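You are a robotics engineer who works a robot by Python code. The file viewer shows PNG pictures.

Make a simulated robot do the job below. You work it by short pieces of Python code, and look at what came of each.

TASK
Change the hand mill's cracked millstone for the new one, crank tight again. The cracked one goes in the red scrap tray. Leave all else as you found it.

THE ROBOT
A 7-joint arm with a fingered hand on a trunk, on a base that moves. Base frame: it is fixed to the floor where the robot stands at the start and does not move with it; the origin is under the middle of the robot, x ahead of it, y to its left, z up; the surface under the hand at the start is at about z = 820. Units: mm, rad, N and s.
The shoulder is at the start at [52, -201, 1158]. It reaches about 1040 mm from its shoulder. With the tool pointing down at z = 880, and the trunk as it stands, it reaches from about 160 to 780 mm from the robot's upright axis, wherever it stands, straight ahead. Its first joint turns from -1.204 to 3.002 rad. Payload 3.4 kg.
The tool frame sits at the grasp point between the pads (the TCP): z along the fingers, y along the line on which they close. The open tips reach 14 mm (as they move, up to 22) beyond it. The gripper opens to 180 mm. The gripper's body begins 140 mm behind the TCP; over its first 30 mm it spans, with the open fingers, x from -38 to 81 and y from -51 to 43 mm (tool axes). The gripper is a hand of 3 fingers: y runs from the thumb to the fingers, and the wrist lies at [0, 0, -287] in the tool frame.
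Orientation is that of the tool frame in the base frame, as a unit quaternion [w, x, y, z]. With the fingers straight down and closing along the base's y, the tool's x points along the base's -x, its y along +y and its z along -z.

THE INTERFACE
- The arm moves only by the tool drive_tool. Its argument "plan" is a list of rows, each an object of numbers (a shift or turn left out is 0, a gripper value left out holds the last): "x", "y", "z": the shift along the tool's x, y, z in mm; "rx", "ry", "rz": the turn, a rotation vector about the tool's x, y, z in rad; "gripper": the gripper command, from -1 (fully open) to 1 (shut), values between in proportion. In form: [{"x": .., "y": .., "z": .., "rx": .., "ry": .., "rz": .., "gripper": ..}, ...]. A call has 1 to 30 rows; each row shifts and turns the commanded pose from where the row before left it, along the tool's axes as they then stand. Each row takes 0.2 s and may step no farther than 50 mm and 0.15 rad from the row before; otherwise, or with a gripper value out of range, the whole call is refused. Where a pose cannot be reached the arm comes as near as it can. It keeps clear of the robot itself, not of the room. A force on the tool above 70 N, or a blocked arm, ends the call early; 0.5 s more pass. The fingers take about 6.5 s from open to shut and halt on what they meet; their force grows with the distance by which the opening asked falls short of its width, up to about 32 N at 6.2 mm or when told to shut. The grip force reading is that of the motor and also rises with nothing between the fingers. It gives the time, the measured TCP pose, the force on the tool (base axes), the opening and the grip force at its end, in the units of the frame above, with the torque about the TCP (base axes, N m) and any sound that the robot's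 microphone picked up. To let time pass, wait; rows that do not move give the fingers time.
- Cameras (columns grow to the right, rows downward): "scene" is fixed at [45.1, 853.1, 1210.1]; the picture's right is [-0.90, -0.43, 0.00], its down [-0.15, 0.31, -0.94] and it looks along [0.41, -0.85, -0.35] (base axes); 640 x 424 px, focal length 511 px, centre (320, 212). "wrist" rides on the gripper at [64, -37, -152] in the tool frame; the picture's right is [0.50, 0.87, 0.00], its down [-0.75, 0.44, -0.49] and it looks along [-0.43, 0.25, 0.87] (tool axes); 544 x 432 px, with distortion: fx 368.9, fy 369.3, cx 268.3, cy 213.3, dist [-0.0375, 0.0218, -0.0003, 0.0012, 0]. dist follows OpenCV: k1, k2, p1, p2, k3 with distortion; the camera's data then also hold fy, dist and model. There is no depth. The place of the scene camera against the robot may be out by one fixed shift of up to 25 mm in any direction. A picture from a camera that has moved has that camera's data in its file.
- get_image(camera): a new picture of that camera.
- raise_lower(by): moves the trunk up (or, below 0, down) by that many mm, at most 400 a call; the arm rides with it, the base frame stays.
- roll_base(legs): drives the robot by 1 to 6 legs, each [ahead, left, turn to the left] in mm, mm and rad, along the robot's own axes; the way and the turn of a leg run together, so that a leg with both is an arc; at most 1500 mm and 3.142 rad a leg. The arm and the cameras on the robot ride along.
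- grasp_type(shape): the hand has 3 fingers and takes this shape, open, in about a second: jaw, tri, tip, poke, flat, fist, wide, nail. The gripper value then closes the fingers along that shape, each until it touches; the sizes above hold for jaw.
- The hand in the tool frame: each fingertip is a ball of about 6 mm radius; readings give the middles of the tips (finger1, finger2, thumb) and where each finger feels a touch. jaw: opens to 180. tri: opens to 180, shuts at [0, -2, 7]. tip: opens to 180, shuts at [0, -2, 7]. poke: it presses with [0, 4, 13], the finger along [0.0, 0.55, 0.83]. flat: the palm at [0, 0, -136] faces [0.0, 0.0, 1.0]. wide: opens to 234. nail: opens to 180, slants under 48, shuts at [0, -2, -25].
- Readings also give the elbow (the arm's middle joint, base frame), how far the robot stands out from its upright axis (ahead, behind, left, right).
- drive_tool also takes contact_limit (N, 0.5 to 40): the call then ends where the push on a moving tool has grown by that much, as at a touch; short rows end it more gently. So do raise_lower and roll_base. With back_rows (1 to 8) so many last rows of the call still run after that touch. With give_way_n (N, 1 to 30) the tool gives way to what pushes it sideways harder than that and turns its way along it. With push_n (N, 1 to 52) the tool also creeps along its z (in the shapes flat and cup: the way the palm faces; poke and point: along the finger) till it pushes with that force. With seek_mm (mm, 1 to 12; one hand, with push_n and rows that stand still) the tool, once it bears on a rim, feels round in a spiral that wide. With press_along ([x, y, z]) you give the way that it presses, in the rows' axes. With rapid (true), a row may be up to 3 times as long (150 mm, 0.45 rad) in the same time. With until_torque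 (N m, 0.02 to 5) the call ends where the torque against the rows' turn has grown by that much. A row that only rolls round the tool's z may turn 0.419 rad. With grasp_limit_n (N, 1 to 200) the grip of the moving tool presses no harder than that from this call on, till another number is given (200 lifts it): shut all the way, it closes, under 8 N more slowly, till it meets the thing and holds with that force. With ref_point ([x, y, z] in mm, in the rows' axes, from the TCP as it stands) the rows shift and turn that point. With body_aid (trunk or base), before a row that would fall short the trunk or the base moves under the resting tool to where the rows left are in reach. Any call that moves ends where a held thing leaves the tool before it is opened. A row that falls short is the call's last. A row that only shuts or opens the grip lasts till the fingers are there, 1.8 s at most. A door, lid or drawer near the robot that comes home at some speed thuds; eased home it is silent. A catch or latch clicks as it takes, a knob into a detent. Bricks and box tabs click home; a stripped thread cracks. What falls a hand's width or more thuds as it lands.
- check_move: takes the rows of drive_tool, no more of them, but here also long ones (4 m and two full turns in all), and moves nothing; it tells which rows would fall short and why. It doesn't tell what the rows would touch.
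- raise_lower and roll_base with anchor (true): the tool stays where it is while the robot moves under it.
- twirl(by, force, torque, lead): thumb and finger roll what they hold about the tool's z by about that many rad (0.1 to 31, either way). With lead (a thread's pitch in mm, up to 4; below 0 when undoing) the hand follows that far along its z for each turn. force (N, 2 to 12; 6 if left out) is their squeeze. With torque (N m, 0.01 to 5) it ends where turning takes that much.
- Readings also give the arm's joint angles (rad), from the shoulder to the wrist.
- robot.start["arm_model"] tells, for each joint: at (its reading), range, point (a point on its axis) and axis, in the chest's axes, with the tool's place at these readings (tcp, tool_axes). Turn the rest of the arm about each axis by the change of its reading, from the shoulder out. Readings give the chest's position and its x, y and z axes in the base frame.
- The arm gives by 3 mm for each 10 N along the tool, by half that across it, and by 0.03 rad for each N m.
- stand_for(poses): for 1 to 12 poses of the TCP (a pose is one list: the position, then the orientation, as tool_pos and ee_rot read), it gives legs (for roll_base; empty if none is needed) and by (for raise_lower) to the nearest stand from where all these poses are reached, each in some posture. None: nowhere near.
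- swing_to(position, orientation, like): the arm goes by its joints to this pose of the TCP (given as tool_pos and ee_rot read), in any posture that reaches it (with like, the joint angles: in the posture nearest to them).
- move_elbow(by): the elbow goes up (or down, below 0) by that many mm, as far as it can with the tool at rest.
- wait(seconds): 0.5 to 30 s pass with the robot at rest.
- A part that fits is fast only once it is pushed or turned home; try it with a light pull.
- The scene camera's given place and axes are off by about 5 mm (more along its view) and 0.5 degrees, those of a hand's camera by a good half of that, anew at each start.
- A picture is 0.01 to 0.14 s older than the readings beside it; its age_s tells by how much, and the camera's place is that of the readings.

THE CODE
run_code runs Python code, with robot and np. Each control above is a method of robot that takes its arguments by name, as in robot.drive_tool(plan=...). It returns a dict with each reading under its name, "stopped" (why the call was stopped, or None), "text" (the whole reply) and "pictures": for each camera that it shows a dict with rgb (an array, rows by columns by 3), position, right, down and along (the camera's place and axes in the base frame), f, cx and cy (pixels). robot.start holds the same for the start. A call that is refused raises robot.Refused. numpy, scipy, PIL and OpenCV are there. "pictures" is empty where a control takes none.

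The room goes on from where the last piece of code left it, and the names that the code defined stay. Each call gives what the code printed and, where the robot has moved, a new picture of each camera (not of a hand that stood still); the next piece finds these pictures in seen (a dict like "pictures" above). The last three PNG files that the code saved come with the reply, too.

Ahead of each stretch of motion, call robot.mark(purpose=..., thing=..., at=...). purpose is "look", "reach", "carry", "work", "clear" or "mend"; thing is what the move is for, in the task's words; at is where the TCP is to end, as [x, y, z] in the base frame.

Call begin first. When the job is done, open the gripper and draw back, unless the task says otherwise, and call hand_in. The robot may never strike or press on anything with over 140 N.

Request:
begin()

```text
The code runs in /workdir/runs/start0.
clock: 0.0
tool_pos: [521.3, 53.2, 1155.3]
ee_rot: [-0.001, 0.0, 1.0, 0.001]
wrist_force: [-0.7, -0.6, 0.4]
wrist_torque: [0.02, -0.03, -0.01]
opening: 179.8
finger_force: 0.1
shape: jaw
fingertips: [[82.9, 48.1, 6.7], [-83.6, 47.8, 6.7], [-0.3, -95.3, 6.9]]
joint angles: [1.977, 0.225, -1.161, 1.632, 1.923, -2.011, -0.026]
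elbow: [411.8, -255.4, 1284.3]
trunk travel left (down, up): [-266.0, 276.0]
robot x, y, heading: [0.3, 1.3, -0.001]
stands out: [614.0, 256.0, 238.0, 335.0]
chest position: [36.7, -1.8, 1159.8]
chest axes: [[0.994, 0.0002, -0.1092], [0.0, 1.0, 0.0022], [0.1092, -0.0022, 0.994]]
at 0 s; pictures: scene, wrist
```

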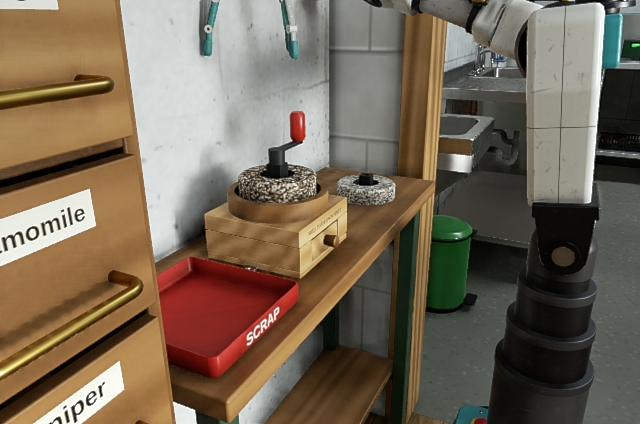

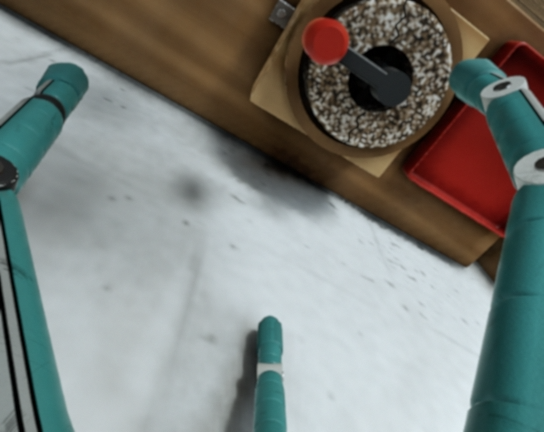

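```python
from PIL import Image
import cv2, json
s=robot.start
print(s.keys())
for k,v in s['pictures'].items():
    print(k,{kk:vv for kk,vv in v.items() if kk!='rgb'})
print(s['arm_model'])
def crop(p,box,sc,name):
    im=Image.fromarray(p['rgb']).crop(box)
    im=im.resize((int(im.width*sc),int(im.height*sc)),Image.LANCZOS); im.save(name)
crop(s['pictures']['scene'],(190,95,410,295),5,'a.png')
crop(s['pictures']['wrist'],(230,0,544,230),4,'b.png')
```

```text
dict_keys(['stopped', 'text', 'clock', 'tool_pos', 'ee_rot', 'wrist_force', 'wrist_torque', 'opening', 'finger_force', 'shape', 'fingertips', 'joint angles', 'elbow', 'trunk travel left (down, up)', 'robot x, y, heading', 'stands out', 'chest position', 'chest axes', 'pictures', 'arm_model'])
scene {'position': array([  45.1,  853.1, 1210.1]), 'right': array([-0.9018, -0.4322,  0.    ]), 'down': array([-0.1499,  0.3129, -0.9379]), 'along': array([ 0.4053, -0.8458, -0.347 ]), 'f': 510.8, 'cx': 320.0, 'cy': 212.0, 'age_s': 0.025}
wrist {'position': array([ 458.9,   17.7, 1307.4]), 'right': array([-0.5013,  0.8653,  0.0029]), 'down': array([0.7539, 0.4352, 0.4923]), 'along': array([ 0.4247,  0.249 , -0.8704]), 'f': 368.9, 'cx': 268.3, 'cy': 213.3, 'fy': 369.3, 'dist': array([-0.0375,  0.0218, -0.0003,  0.0012,  0.    ]), 'model': 'radial', 'age_s': 0.049}
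{'at': [1.97693, 0.22567, -1.15977, 1.63101, 1.923, -2.00992, -0.02531], 'range': [[-1.15192, 2.96706], [-0.40143, 2.56563], [-2.56563, 2.56563], [0.03491, 2.51327], [-2.86234, 2.86234], [-2.00713, 2.00713], [-3.00197, 3.00197]], 'point': [[15.5, -123.5, 0.5], [15.5, -198.4, 0.7], [118.7, -224.2, 45.6], [360.4, -255.6, 164.7], [386.3, -158.0, 226.0], [446.2, 59.2, 335.3], [452.4, 59.0, 280.6]], 'axis': [[-0.0002, -1.0, 0.0022], [0.3985, -0.0021, -0.9172], [0.8938, -0.2232, 0.3889], [-0.4474, -0.3875, 0.806], [-0.0247, 0.9062, 0.422], [0.9935, -0.0249, 0.1115], [0.1115, -0.0034, -0.9938]], 'slides': [False, False, False, False, False, False, False], 'tcp': [478.3, 58.3, 49.9], 'tool_axes': [[-0.9938, -0.0004, -0.1115], [-0.0001, 1.0, -0.0034], [0.1115, -0.0034, -0.9938]]}
at 0 s; pictures: a.png, b.png
```

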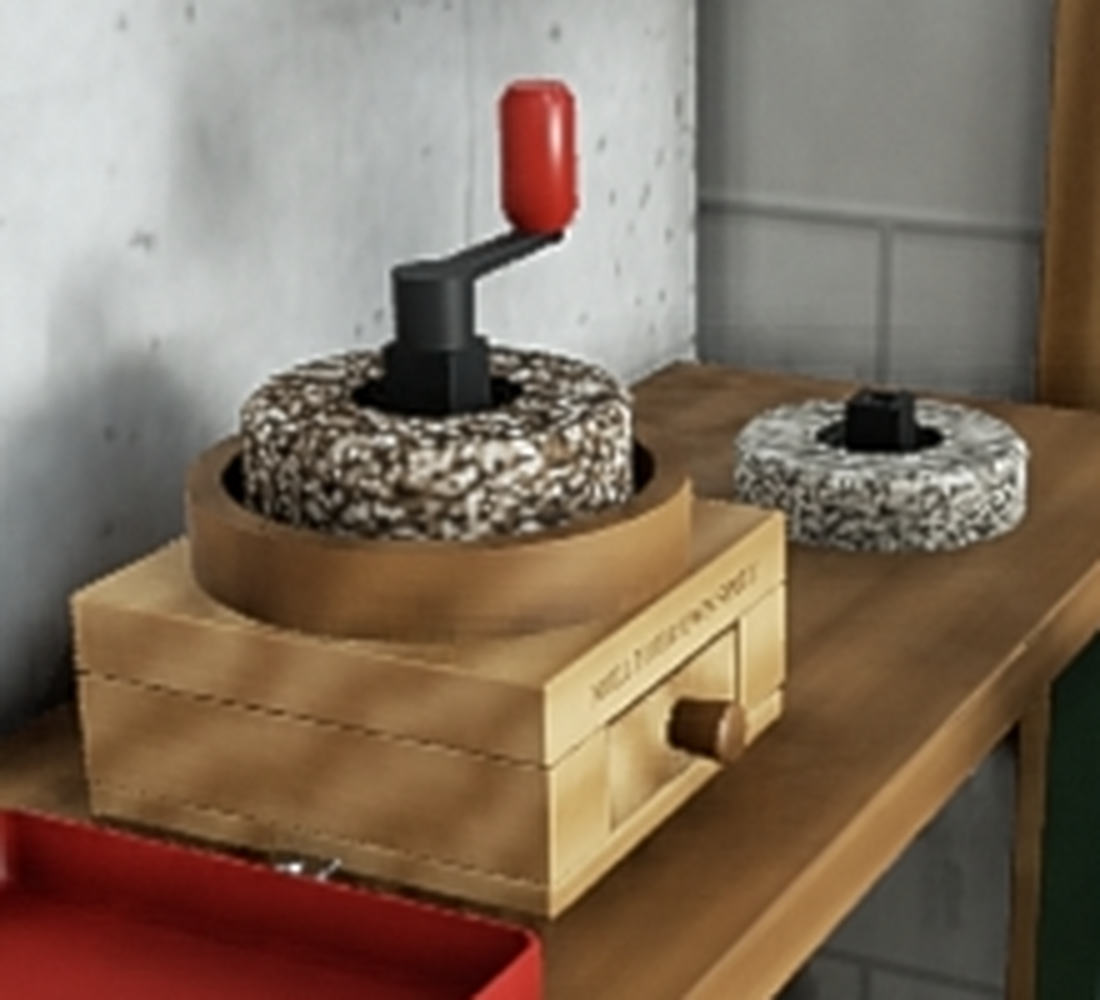

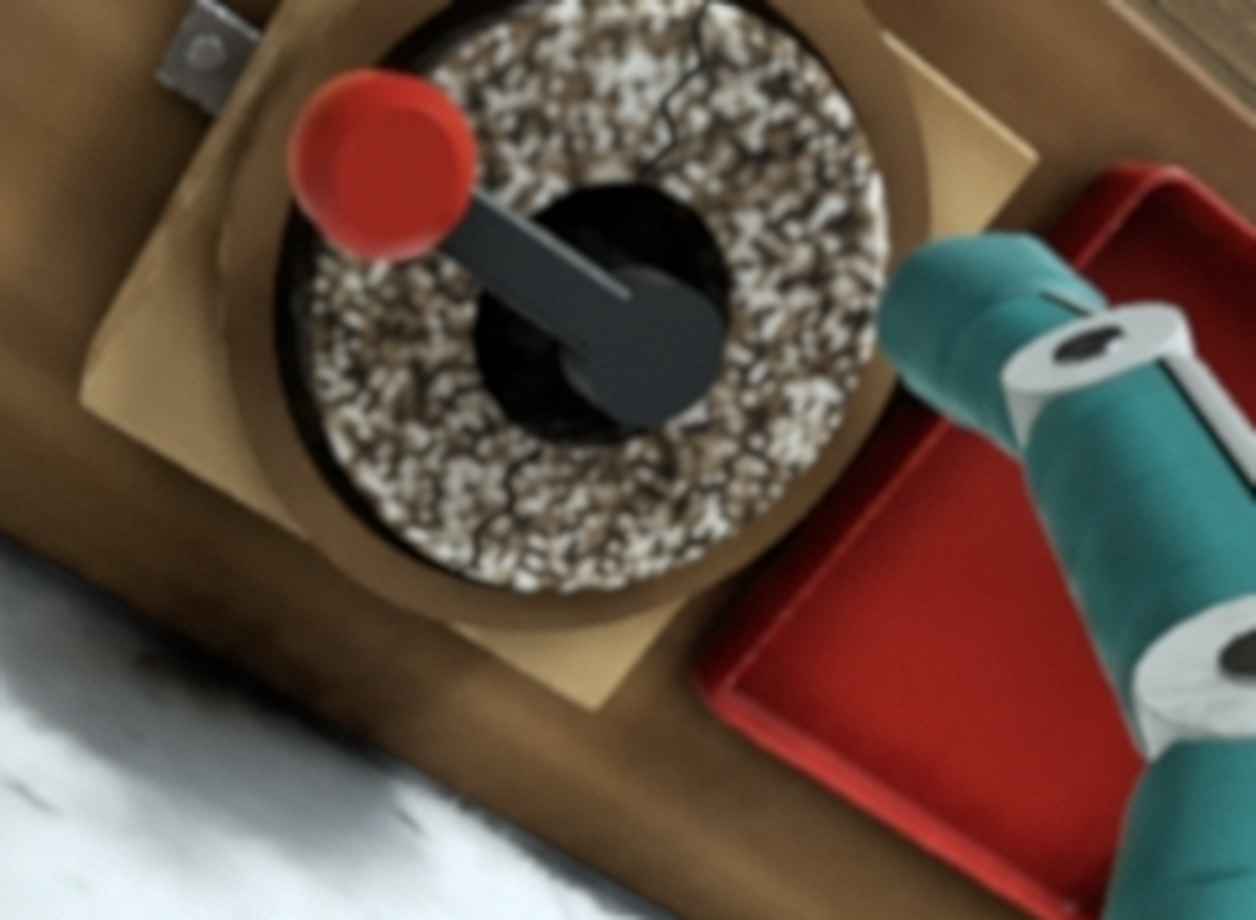

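```python
def avg(cam,n=12):
    ims=[];p=None
    for i in range(n):
        r=robot.get_image(camera=cam); p=r['pictures'][cam]; ims.append(p['rgb'].astype(float))
    q=dict(p); q['f32']=np.mean(ims,0); q['rgb']=np.clip(q['f32']+.5,0,255).astype(np.uint8); return q
S0=avg('scene',16); W0=avg('wrist',16)
def crop(p,box,sc,name,gamma=1.0):
    a=p.get('f32',p['rgb'].astype(float))
    x0,y0,x1,y1=box
    a=a[y0:y1,x0:x1]
    a=cv2.resize(a.astype(np.float32),None,fx=sc,fy=sc,interpolation=cv2.INTER_CUBIC)
    a=255*(np.clip(a,0,255)/255)**gamma
    Image.fromarray(a.astype(np.uint8)).save(name)
crop(S0,(240,100,400,215),7,'a.png',0.55)
crop(W0,(290,0,470,160),6,'b.png',0.5)
src=np.float32([[299,231],[347,197],[347,212],[299,249]]);dst=np.float32([[0,0],[1200,0],[1200,200],[0,200]])
M=cv2.getPerspectiveTransform(src,dst)
Image.fromarray(cv2.warpPerspective(S0['rgb'],M,(1200,200),flags=cv2.INTER_CUBIC)).save('c.png')
print(robot.get_image(camera='scene')['text'])
```

```text
taken
at 0 s; pictures: a.png, b.png, c.png
```

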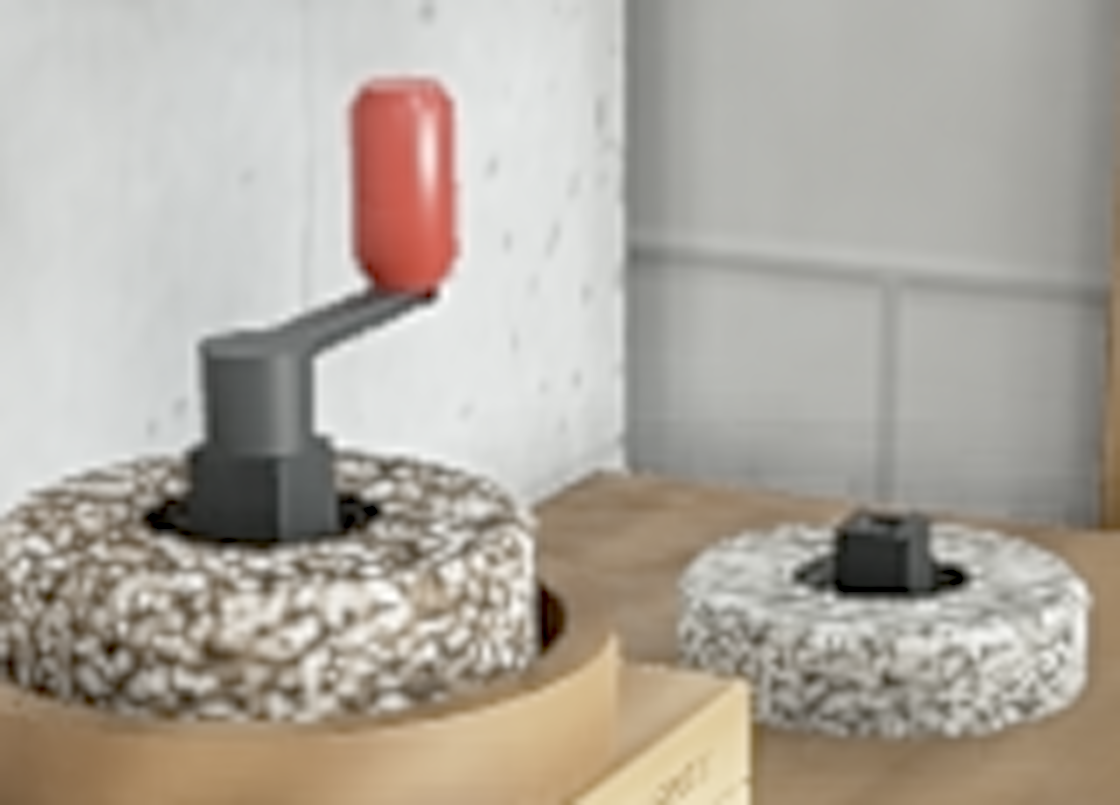

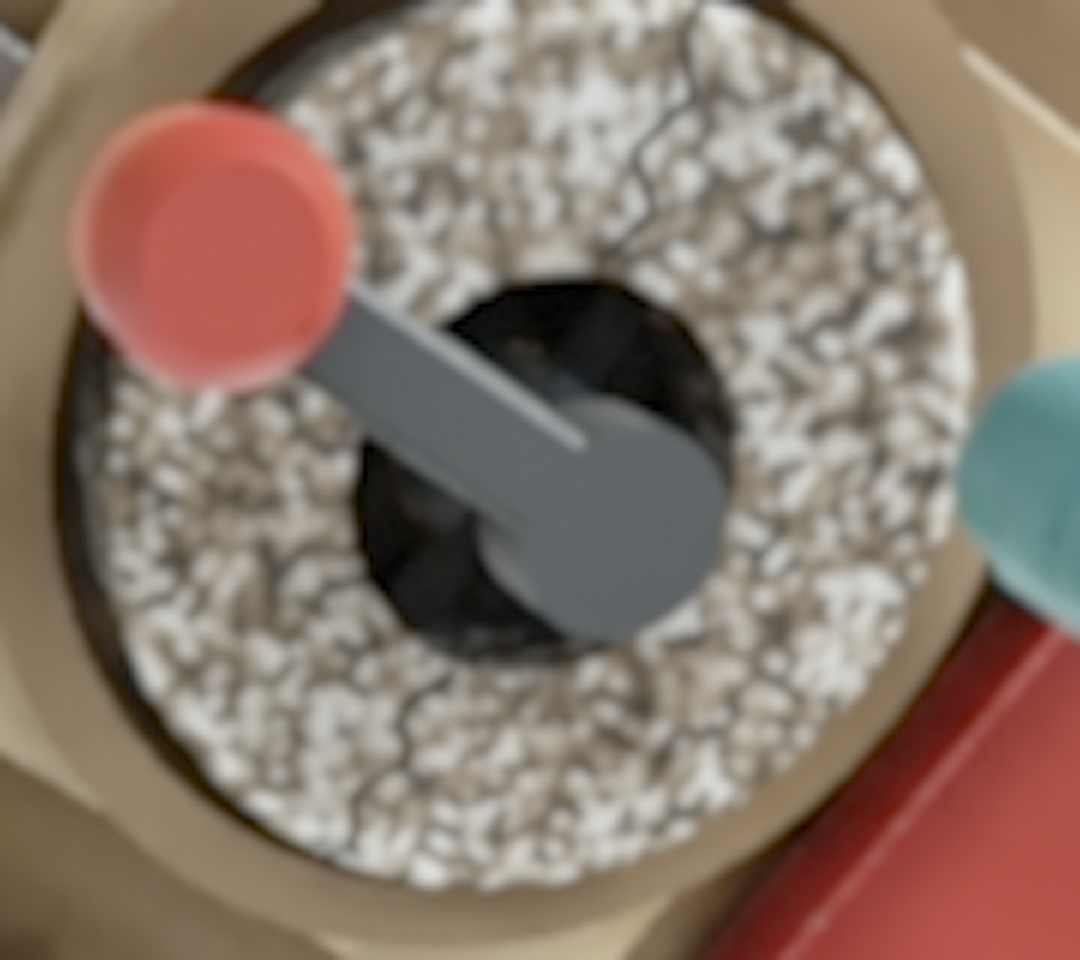

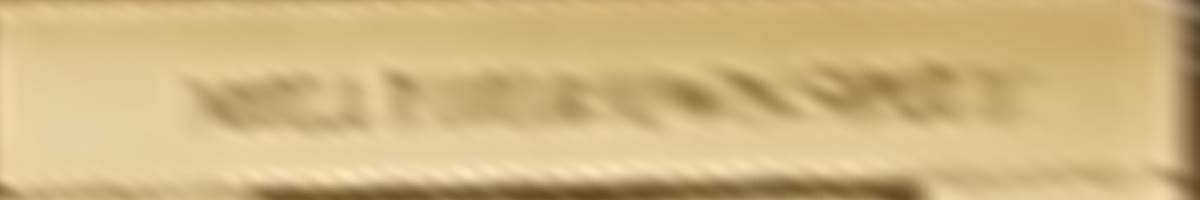

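```python
from scipy.spatial.transform import Rotation as Rot
from scipy.optimize import least_squares
np.set_printoptions(precision=2,suppress=True)
def ray(p,u,v):
    if 'dist' in p:
        K=np.array([[p['f'],0,p['cx']],[0,p['fy'],p['cy']],[0,0,1]])
        x,y=cv2.undistortPoints(np.array([[[u,v]]],float),K,np.array(p['dist']))[0,0]
    else: x,y=(u-p['cx'])/p['f'],(v-p['cy'])/p['f']
    d=np.array(p['along'])+x*np.array(p['right'])+y*np.array(p['down'])
    return np.array(p['position'],float),d/np.linalg.norm(d)
def onz(p,u,v,z):
    o,d=ray(p,u,v); return o+d*(z-o[2])/d[2]
def proj(p,P):
    P=np.atleast_2d(P)-np.array(p['position'])
    x=P@p['right']/(P@p['along']); y=P@p['down']/(P@p['along'])
    if 'dist' in p:
        k1,k2,p1,p2,k3=p['dist']; r2=x*x+y*y; g=1+k1*r2+k2*r2**2+k3*r2**3
        x,y=x*g+2*p1*x*y+p2*(r2+2*x*x), y*g+p1*(r2+2*y*y)+2*p2*x*y
    return np.c_[p['cx']+p['f']*x,p['cy']+p.get('fy',p['f'])*y]
def tri(*obs):
    A=np.zeros((3,3));b=np.zeros(3);rs=[ray(*o) for o in obs]
    for o,d in rs:
        M=np.eye(3)-np.outer(d,d);A+=M;b+=M@o
    P=np.linalg.solve(A,b)
    return P,[round(float(np.linalg.norm(np.cross(P-o,d))),1) for o,d in rs]
print('knob top',tri((S0,240+403/7-.5,100+83/7-.5),(W0,290+232/6-.5,255/6-.5)))
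print('hub top',tri((S0,240+256/7-.5,100+345/7-.5),(W0,290+617/6-.5,528/6-.5)))
print('stone top c',tri((S0,240+263/7-.5,100+514/7-.5),(W0,290+545/6-.5,472/6-.5)))
print('box near-left top',tri((S0,190+546/5-.5,95+686/5-.5),(W0,230+1037/4-.5,157/4-.5)))
print('box far-left top',tri((S0,190+73/5-.5,95+598/5-.5),(W0,230+595/4-.5,708/4-.5)))
print('tray far-right rim',tri((S0,191,257),(W0,230+715/4-.5,695/4-.5)))
for z in (820,):
    for n,(u,v) in dict(boxbot=(300,278),boxbot2=(346.5,239),benchNL=(227,403),benchNR=(435,181),benchFR=(326,167),newfront=(366,205)).items(): print(n,onz(S0,u,v,z))
for z in (845,850,855): print(z,onz(S0,240+884/7-.5,100+575/7-.5,z),onz(S0,240+679/7-.5,100+585/7-.5,z),onz(S0,240+1090/7-.5,100+588/7-.5,z))
print('wall',onz(W0,0,8,820),onz(W0,465,265,820))
```

```text
knob top (array([ 462.08,   61.57, 1065.6 ]), [5.9, 5.9])
hub top (array([ 463.83,  132.42, 1013.38]), [6.7, 6.7])
stone top c (array([462.74, 133.62, 972.49]), [6.6, 6.6])
box near-left top (array([378.12, 220.98, 914.05]), [5.0, 5.0])
box far-left top (array([551.34, 222.25, 912.18]), [7.5, 7.5])
tray far-right rim (array([538.3 , 279.17, 861.53]), [7.1, 7.1])
boxbot [396.09 196.15 820.  ]
boxbot2 [389.97  15.32 820.  ]
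benchNL [332.17 489.61 820.  ]
benchNR [ 329.35 -440.73  820.  ]
benchFR [ 647.  -443.1  820. ]
newfront [ 425.86 -184.77  820.  ]
845 [ 462.99 -279.    845.  ] [ 522.97 -237.02  845.  ] [ 393.11 -295.34  845.  ]
850 [ 457.27 -263.49  850.  ] [ 516.43 -222.09  850.  ] [ 388.34 -279.61  850.  ]
855 [ 451.55 -247.99  855.  ] [ 509.89 -207.16  855.  ] [ 383.58 -263.88  855.  ]
wall [ 615.56 -252.74  820.  ] [618.57 490.52 820.  ]
at 0 s; pictures: none, as the robot has not moved
```

```python
def Rof(q): return Rot.from_quat([q[1],q[2],q[3],q[0]]).as_matrix()
def tips(r): return np.array(r['tool_pos'])+np.array(r['fingertips'])@Rof(r['ee_rot']).T
T=tips(s);print(T);print(proj(S0,T));print(proj(W0,T))
def show(p,box,sc,name,pts=(),gamma=1.0,lines=()):
    crop(p,box,sc,name,gamma); im=np.array(Image.open(name))
    f=lambda q:(int(round((q[0]+.5-box[0])*sc)),int(round((q[1]+.5-box[1])*sc)))
    for q in pts: cv2.drawMarker(im,f(q),(255,255,0),cv2.MARKER_CROSS,12,1)
    for L in lines:
        for a,b in zip(L[:-1],L[1:]): cv2.line(im,f(a),f(b),(0,255,0),1)
    Image.fromarray(im).save(name)
show(S0,(180,0,320,80),8,'a.png',proj(S0,T))
show(W0,(0,0,544,432),2,'b.png',proj(W0,T))
show(S0,(0,0,640,424),2,'c.png')
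```

```text
[[ 438.39  101.31 1148.86]
 [ 604.89  101.01 1148.53]
 [ 521.59  -42.09 1148.21]]
[[301.39  63.89]
 [216.17  60.96]
 [297.5   57.73]]
[[468.27  74.22]
 [265.76 326.68]
 [ 66.06  74.79]]
at 0 s; pictures: a.png, b.png, c.png
```

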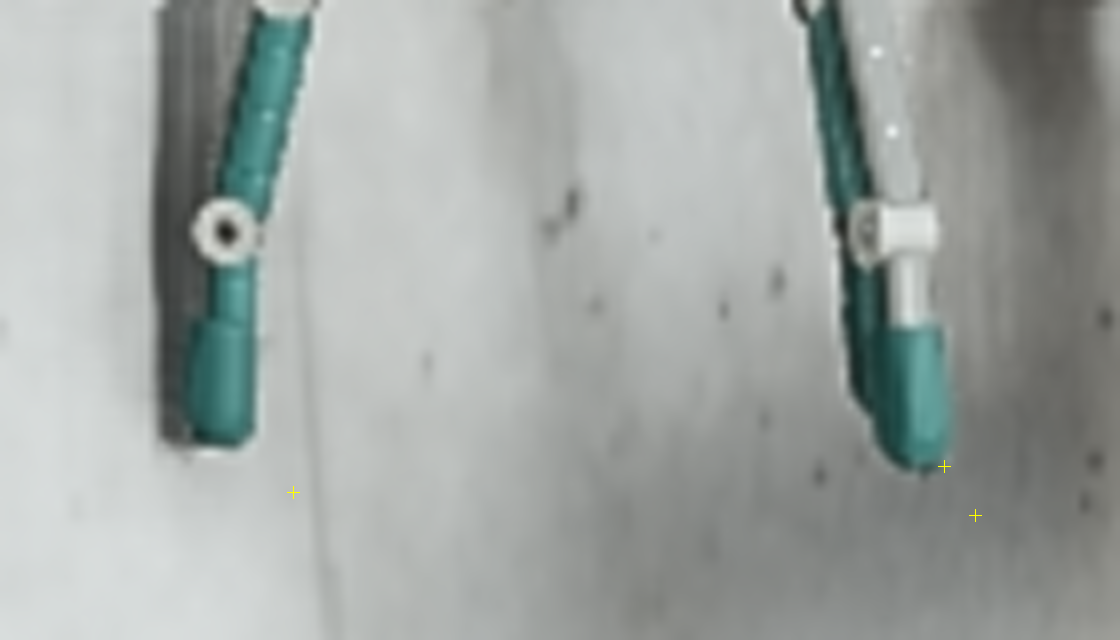

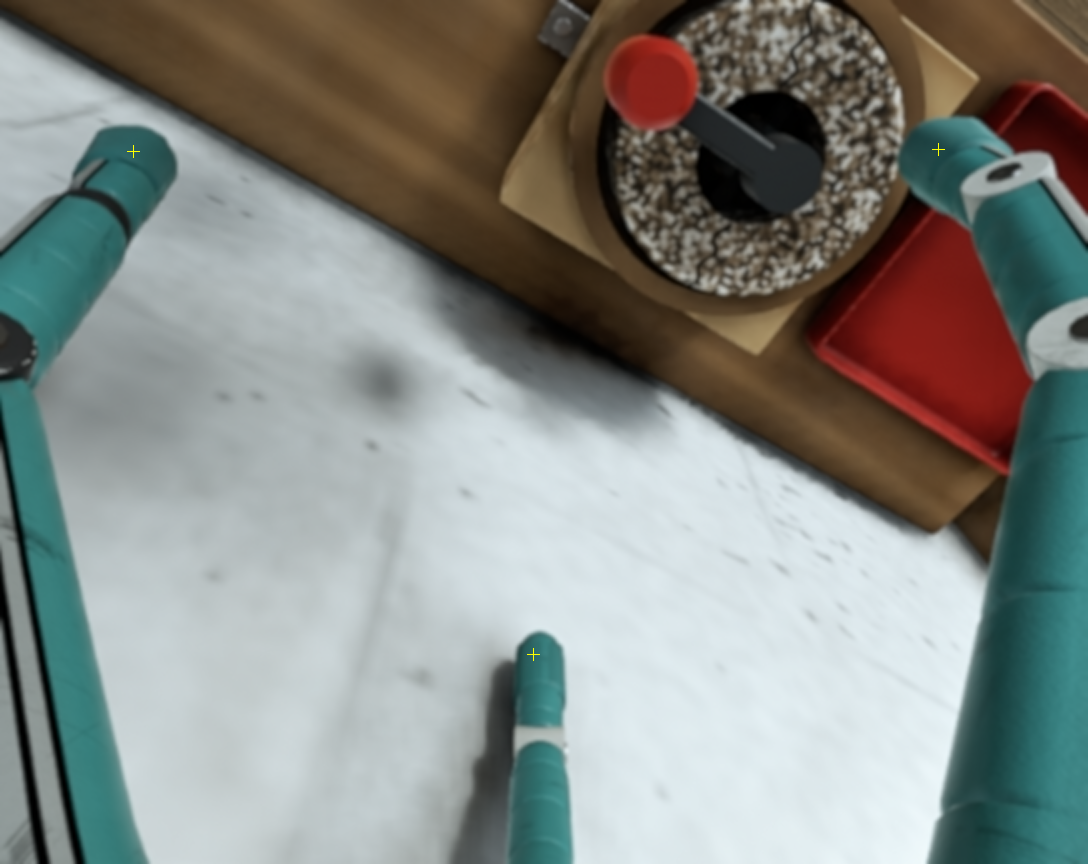

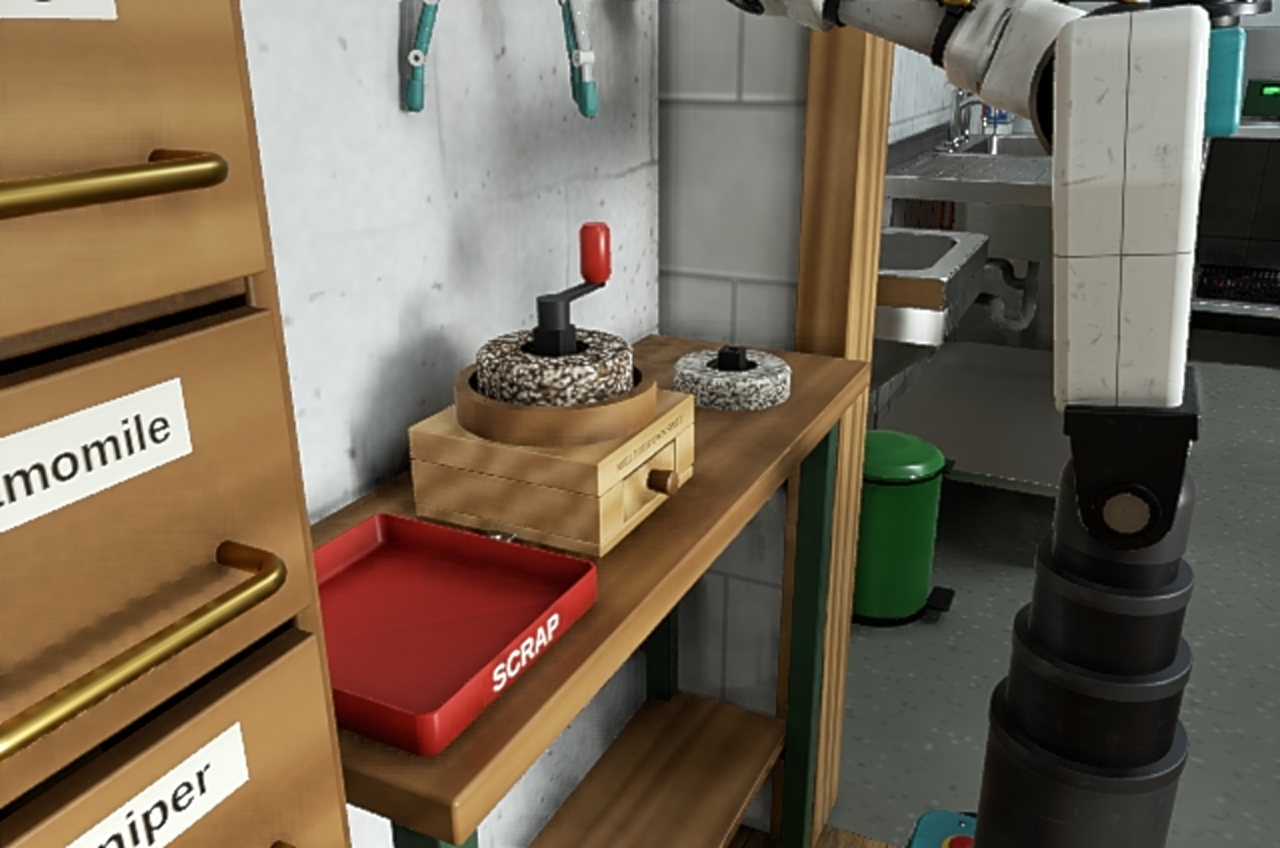

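```python
def adj(p,t,w):
    q=dict(p);R=Rot.from_rotvec(w).as_matrix()
    q['position']=np.array(p['position'])+t
    for k in('right','down','along'): q[k]=R@np.array(p[k])
    return q
def adjw(p,c):
    A=np.c_[p['right'],p['down'],p['along']]
    return adj(p,A@c[:3],A@c[3:6])
pairs=dict(knob=((240+403/7-.5,100+83/7-.5),(290+232/6-.5,255/6-.5)),
 hub=((240+256/7-.5,100+345/7-.5),(290+617/6-.5,528/6-.5)),
 stone=((240+263/7-.5,100+514/7-.5),(290+545/6-.5,472/6-.5)),
 b1=((190+546/5-.5,95+686/5-.5),(230+1037/4-.5,157/4-.5)),
 b2=((190+73/5-.5,95+598/5-.5),(230+595/4-.5,708/4-.5)),
 tray=((191,257),(230+715/4-.5,695/4-.5)))
tS=np.array([[293.75,54.3],[207.25,51.6],[289.5,47.9]]); tW=np.array([[469,77],[269.5,327],[66,78]])
P0=np.array([tri((S0,*a),(W0,*b))[0] for a,b in pairs.values()])
def res(x):
    S=adj(S0,x[:3],x[3:6]);W=adjw(W0,x[6:12]);P=x[12:].reshape(-1,3)
    r=[x[:3]/14,x[3:6]/0.006,x[6:9]/2,x[9:12]/0.004,((proj(S,T)-tS)/0.7).ravel(),((proj(W,T)-tW)/3).ravel()]
    for (a,b),p in zip(pairs.values(),P): r+=[(proj(S,p)[0]-a)/0.6,(proj(W,p)[0]-b)/1.0]
    r+=[(P[1,:2]-P[2,:2])/0.5,[(P[3,2]-P[4,2])/0.3]]
    return np.concatenate(r)
f=least_squares(res,np.r_[np.zeros(12),P0.ravel()],x_scale='jac');x=f.x
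print(f.cost,x[:3],x[3:6]*1e3,x[6:9],x[9:12]*1e3)
for n,p in zip(pairs,x[12:].reshape(-1,3)):print(n,p)
cS=x[:6].copy();cW=x[6:12].copy()
S=adj(S0,cS[:3],cS[3:]);W=adjw(W0,cW)
for z in (810,815,820):
    print(z,[ (n,onz(S,u,v,z)) for n,(u,v) in dict(boxbot=(300,278),benchNL=(227,403),benchNR=(435,181),benchFR=(326,167),newfront=(366,205)).items()])
print('wall',onz(W,0,8,820),onz(W,465,265,820))
for z in (850,855): print(z,onz(S,240+884/7-.5,100+575/7-.5,z),onz(S,240+679/7-.5,100+585/7-.5,z),onz(S,240+1090/7-.5,100+588/7-.5,z))
print([onz(S,u,v,848) for u,v in [(191,257),(298,281),(214,358)]])
```

```text
4.935471318279782 [ -3.96  -8.02 -10.73] [ 6.91 -0.14 -6.39] [-0.33 -0.91 -0.2 ] [ 0.73 -0.8   0.16]
knob [ 455.96   60.18 1050.98]
hub [ 457.03  132.86 1000.65]
stone [456.84 132.97 959.84]
b1 [370.68 222.92 902.67]
b2 [545.94 220.78 902.64]
tray [532.83 277.91 852.4 ]
810 [('boxbot', array([383.4 , 197.29, 810.  ])), ('benchNL', array([323.63, 485.42, 810.  ])), ('benchNR', array([ 310.53, -416.63,  810.  ])), ('benchFR', array([ 620.53, -420.99,  810.  ])), ('newfront', array([ 407.93, -172.  ,  810.  ]))]
815 [('boxbot', array([379.01, 205.61, 815.  ])), ('benchNL', array([320.  , 490.04, 815.  ])), ('benchNR', array([ 307.07, -400.43,  815.  ])), ('benchFR', array([ 613.09, -404.73,  815.  ])), ('newfront', array([ 403.22, -158.94,  815.  ]))]
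820 [('boxbot', array([374.61, 213.93, 820.  ])), ('benchNL', array([316.37, 494.66, 820.  ])), ('benchNR', array([ 303.61, -384.23,  820.  ])), ('benchFR', array([ 605.65, -388.47,  820.  ])), ('newfront', array([ 398.51, -145.88,  820.  ]))]
wall [ 614.63 -253.96  820.  ] [617.82 488.54 820.  ]
850 [ 425.98 -215.79  850.  ] [ 482.78 -177.63  850.  ] [ 360.3  -230.33  850.  ]
855 [ 420.47 -200.6   855.  ] [ 476.46 -162.99  855.  ] [ 355.73 -214.94  855.  ]
[array([538.84, 270.8 , 848.  ]), array([348.42, 269.81, 848.  ]), array([350.45, 467.45, 848.  ])]
at 0 s; pictures: none, as the robot has not moved
```

```python
RD=np.diag([-1.,1.,-1.])
def Rz(a): return Rot.from_rotvec([0,0,a]).as_matrix()
def Rdown(yaw=0): return Rz(yaw)@RD
def qof(R):
    q=Rot.from_matrix(R).as_quat(); return [q[3],q[0],q[1],q[2]]
def G(op): return float(np.clip(1-op/90,-1,1))
last=s
CMD=[np.array(s['tool_pos'],float),Rof(s['ee_rot'])]
def rows_of(poses,start=None,grip=None):
    p,R=start or CMD; out=[]
    for i,(p2,R2) in enumerate(poses):
        d=R.T@(np.array(p2)-p); w=Rot.from_matrix(R.T@R2).as_rotvec()
        r=dict(x=d[0],y=d[1],z=d[2],rx=w[0],ry=w[1],rz=w[2]); r={k:float(v) for k,v in r.items()}
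        if grip is not None:
            g=grip[i] if np.ndim(grip) else grip
            if g is not None: r['gripper']=float(g)
        out.append(r); p,R=np.array(p2,float),R2
    return out
C=np.array([457.,133.]);RK=71
circ=[(np.r_[C+RK*np.array([np.cos(a),np.sin(a)]),1028],RD) for a in np.linspace(-np.pi/2,1.5*np.pi,17)]
print(robot.check_move(plan=rows_of([([456,60,1085],RD)]+circ))['text'])
for nm,ps in dict(lift=[([456,60,1028],RD),([386,133,1028],RD),([386,133,1075],RD)],
                  stone=[([457,133,1050],RD),([457,133,945],RD),([457,133,1040],RD),([445,370,1040],RD),([445,370,850],RD)],
                  new=[([425,-210,1050],RD),([425,-210,845],RD)],
                  park=[([440,-60,1050],RD),([440,-60,835],RD)]).items():
    print(nm,robot.check_move(plan=rows_of(ps))['text'])
```

```text
every row is in reach
fingertips at the last pose, as now bent (base frame): [[373.0, 111.0, 1021.0], [539.0, 111.0, 1021.0], [456.0, -33.0, 1021.0]]
lift every row is in reach
fingertips at the last pose, as now bent (base frame): [[302.0, 182.0, 1068.0], [468.0, 182.0, 1068.0], [385.0, 38.0, 1068.0]]
stone would fall short: row 4, 5 (row 4: joint 2 at its end (1 is at the shoulder); short by 33.0 mm and 0.0 rad; no clear posture reaches the last pose from here; it does with the base 71.0 mm ahead and 71.0 to the left; it does with the tool turned by [0.192, 0.192, 0.0] rad about the base axes; with body_aid the robot looks for a place from which the rows are in reach)
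fingertips at the last pose, as now bent (base frame): [[361.0, 418.0, 842.0], [527.0, 418.0, 843.0], [444.0, 274.0, 843.0]]
new every row is in reach
fingertips at the last pose, as now bent (base frame): [[341.0, -162.0, 838.0], [507.0, -162.0, 839.0], [424.0, -306.0, 839.0]]
park every row is in reach
fingertips at the last pose, as now bent (base frame): [[356.0, -12.0, 828.0], [522.0, -12.0, 828.0], [439.0, -156.0, 829.0]]
at 0 s; pictures: scene, wrist
```

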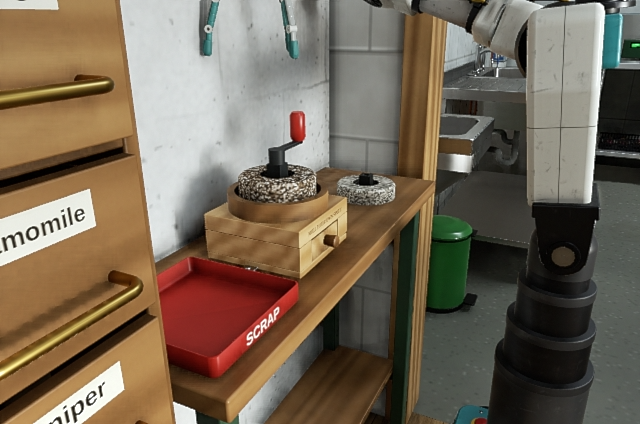

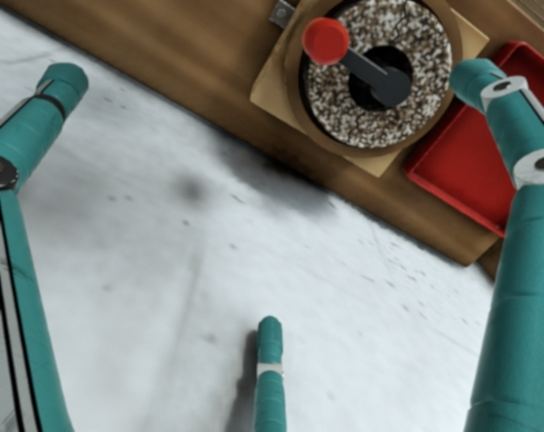

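```python
q=qof(RD)
print(robot.stand_for(poses=[[*p,*q] for p in ([445,370,850],[445,370,1040],[457,133,945],[386,133,1075],[528,133,1030],[425,-210,845],[425,-210,1050])])['text'])
for sh in (120,160,200):
    o=np.array([0,sh,0]); pts=[[456,60,1085]]+[c[0] for c in circ[::2]]+[[456,60,1085],[440,-60,1050],[440,-60,850],[440,-60,1000],[457,133,1050],[457,133,945],[457,133,1040],[445,370,1040],[445,370,850],[445,370,1040],[425,-210,1040],[425,-210,845]]
    print(sh,robot.check_move(plan=rows_of([(np.array(p)-o,RD) for p in pts]))['text'])
```

```text
legs: [[75.0, 75.0, 0.0]]
by: 0.0
120 every row is in reach
fingertips at the last pose, as now bent (base frame): [[341.0, -282.0, 839.0], [507.0, -281.0, 839.0], [424.0, -426.0, 839.0]]
160 every row is in reach
fingertips at the last pose, as now bent (base frame): [[341.0, -322.0, 839.0], [507.0, -321.0, 839.0], [424.0, -466.0, 839.0]]
200 every row is in reach
fingertips at the last pose, as now bent (base frame): [[341.0, -362.0, 839.0], [507.0, -361.0, 839.0], [424.0, -506.0, 839.0]]
at 0 s; pictures: scene, wrist
```

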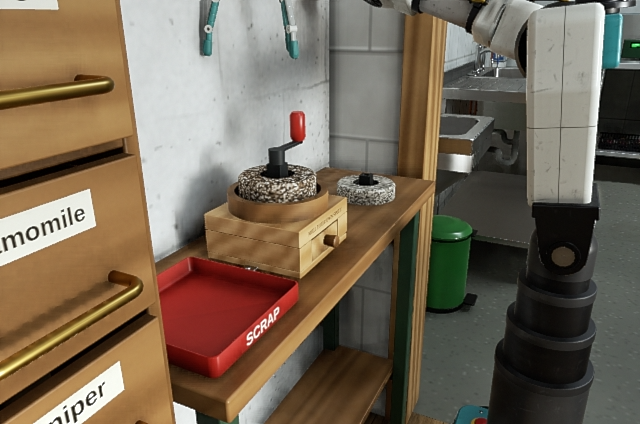

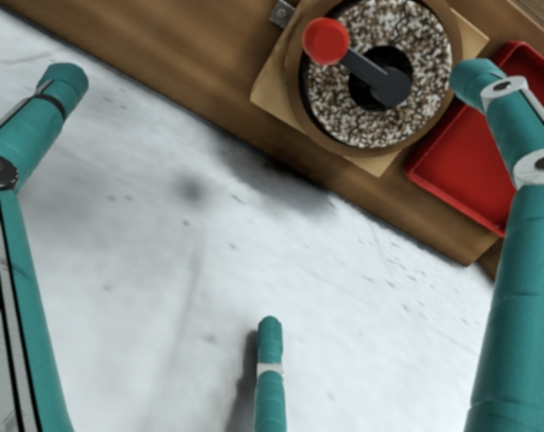

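```python
LOG=[];VIEWS=[]
def brief(r):
    ks=['stopped','clock','tool_pos','ee_rot','wrist_force','wrist_torque','opening','finger_force','joint angles']
    print({k:(np.array(r[k]).tolist() if r.get(k) is not None else None) for k in ks})
    ex={k:v for k,v in r.items() if k not in s or k=='fingertips'}
    print('   ',ex)
def drive(poses,grip=None,quiet=False,**kw):
    global last,CMD
    r=robot.drive_tool(plan=rows_of(poses,grip=grip),**kw); last=r; LOG.append(r)
    if r['stopped'] or any(k in kw for k in('push_n','give_way_n')): CMD=[np.array(r['tool_pos'],float),Rof(r['ee_rot'])]
    else: CMD=[np.array(poses[-1][0],float),poses[-1][1]]
    if not quiet: brief(r)
    return r
def line(p2,R2=None,n=8,start=None,ease=True):
    p,R=start or CMD; R2=R if R2 is None else R2
    w=Rot.from_matrix(R.T@R2).as_rotvec(); t=np.arange(1,n+1)/n
    if ease: t=t*t*(3-2*t)
    return [(p+(np.array(p2)-p)*a,R@Rot.from_rotvec(w*a).as_matrix()) for a in t]
robot.mark(purpose='reach',thing='crank knob',at=[456,60,1028])
r=drive(line([456,60,1088],RD,16),grip=G(60))
print(r['text'])
S1=avg('scene',8);W1=avg('wrist',8);r1=r
```

```text
{'stopped': None, 'clock': 4.2, 'tool_pos': [455.3, 60.5, 1088.0], 'ee_rot': [-0.001, 0.0, 1.0, 0.001], 'wrist_force': [-0.1, -0.4, -0.5], 'wrist_torque': [-0.03, -0.03, 0.01], 'opening': 59.9, 'finger_force': 0.0, 'joint angles': [2.11, 0.328, -1.415, 1.929, 2.061, -1.689, 0.093]}
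    {'fingertips': [[31.7, 17.6, 7.3], [-30.8, 16.9, 6.9], [-0.5, -35.4, 7.7]], "joints allow a turn about the tool's z of": [3.491, -3.142]}
clock: 4.2
tool_pos: [455.3, 60.5, 1088.0]
ee_rot: [-0.001, 0.0, 1.0, 0.001]
wrist_force: [-0.1, -0.4, -0.5]
wrist_torque: [-0.03, -0.03, 0.01]
opening: 59.9
finger_force: 0.0
shape: jaw
fingertips: [[31.7, 17.6, 7.3], [-30.8, 16.9, 6.9], [-0.5, -35.4, 7.7]]
joint angles: [2.11, 0.328, -1.415, 1.929, 2.061, -1.689, 0.093]
elbow: [387.0, -296.5, 1317.8]
joints allow a turn about the tool's z of: [3.491, -3.142]
trunk travel left (down, up): [-266.0, 276.0]
robot x, y, heading: [0.3, 1.3, -0.001]
stands out: [527.0, 256.0, 238.0, 362.0]
chest position: [36.3, -1.9, 1160.0]
chest axes: [[0.9941, 0.0003, -0.1087], [0.0, 1.0, 0.0023], [0.1087, -0.0023, 0.9941]]
at 4 s; pictures: scene, wrist
```

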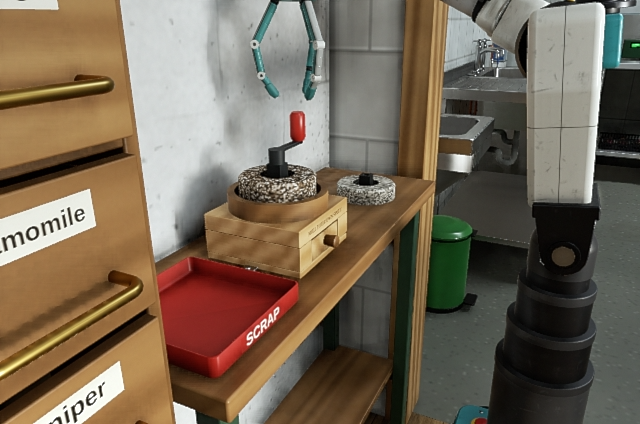

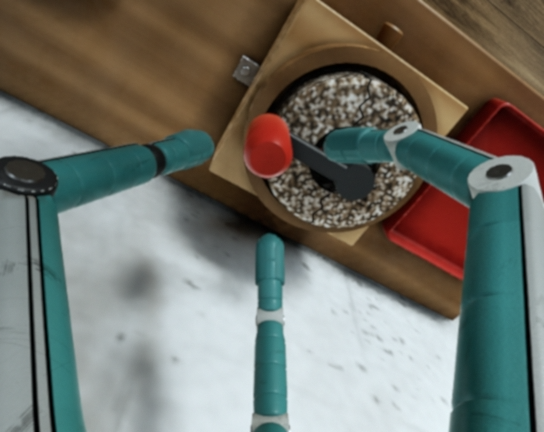

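```python
r=robot.roll_base(legs=[[0,160,0]],anchor=True); last=r; print(r['text'])
S2=avg('scene',8);W2=avg('wrist',8);r2=r
CMD=[np.array(r['tool_pos'],float),Rof(r['ee_rot'])]
Pm=x[12:].reshape(-1,3)
show(W1,(200,0,480,260),4,'a.png',proj(adjw(W1,cW),np.r_[Pm,tips(r1)]),0.7)
show(W2,(200,0,480,260),4,'b.png',proj(adjw(W2,cW),np.r_[Pm,tips(r2)]),0.7)
show(S2,(230,50,350,200),7,'c.png',proj(adj(S2,cS[:3],cS[3:]),np.r_[Pm,tips(r2)]),0.7)
print(S2['position'])
```

```text
clock: 8.2
tool_pos: [456.1, 63.6, 1088.1]
ee_rot: [0.001, -0.001, 1.0, -0.001]
wrist_force: [0.2, 0.6, 0.2]
wrist_torque: [0.0, -0.02, 0.0]
opening: 59.9
finger_force: 0.0
shape: jaw
fingertips: [[31.7, 17.6, 7.3], [-30.8, 16.9, 6.9], [-0.5, -35.4, 7.7]]
joint angles: [2.105, 0.723, -1.395, 2.136, 2.094, -1.773, -0.075]
elbow: [330.9, -270.3, 1292.3]
trunk travel left (down, up): [-266.0, 277.0]
robot x, y, heading: [1.2, 166.6, 0.004]
stands out: [527.0, 256.0, 245.0, 509.0]
chest position: [34.1, 158.6, 1159.2]
chest axes: [[0.9941, 0.0019, -0.1088], [-0.0015, 1.0, 0.0034], [0.1088, -0.0033, 0.9941]]
[  45.1  853.1 1210.1]
at 8 s; pictures: scene, wrist, a.png, b.png, c.png
```

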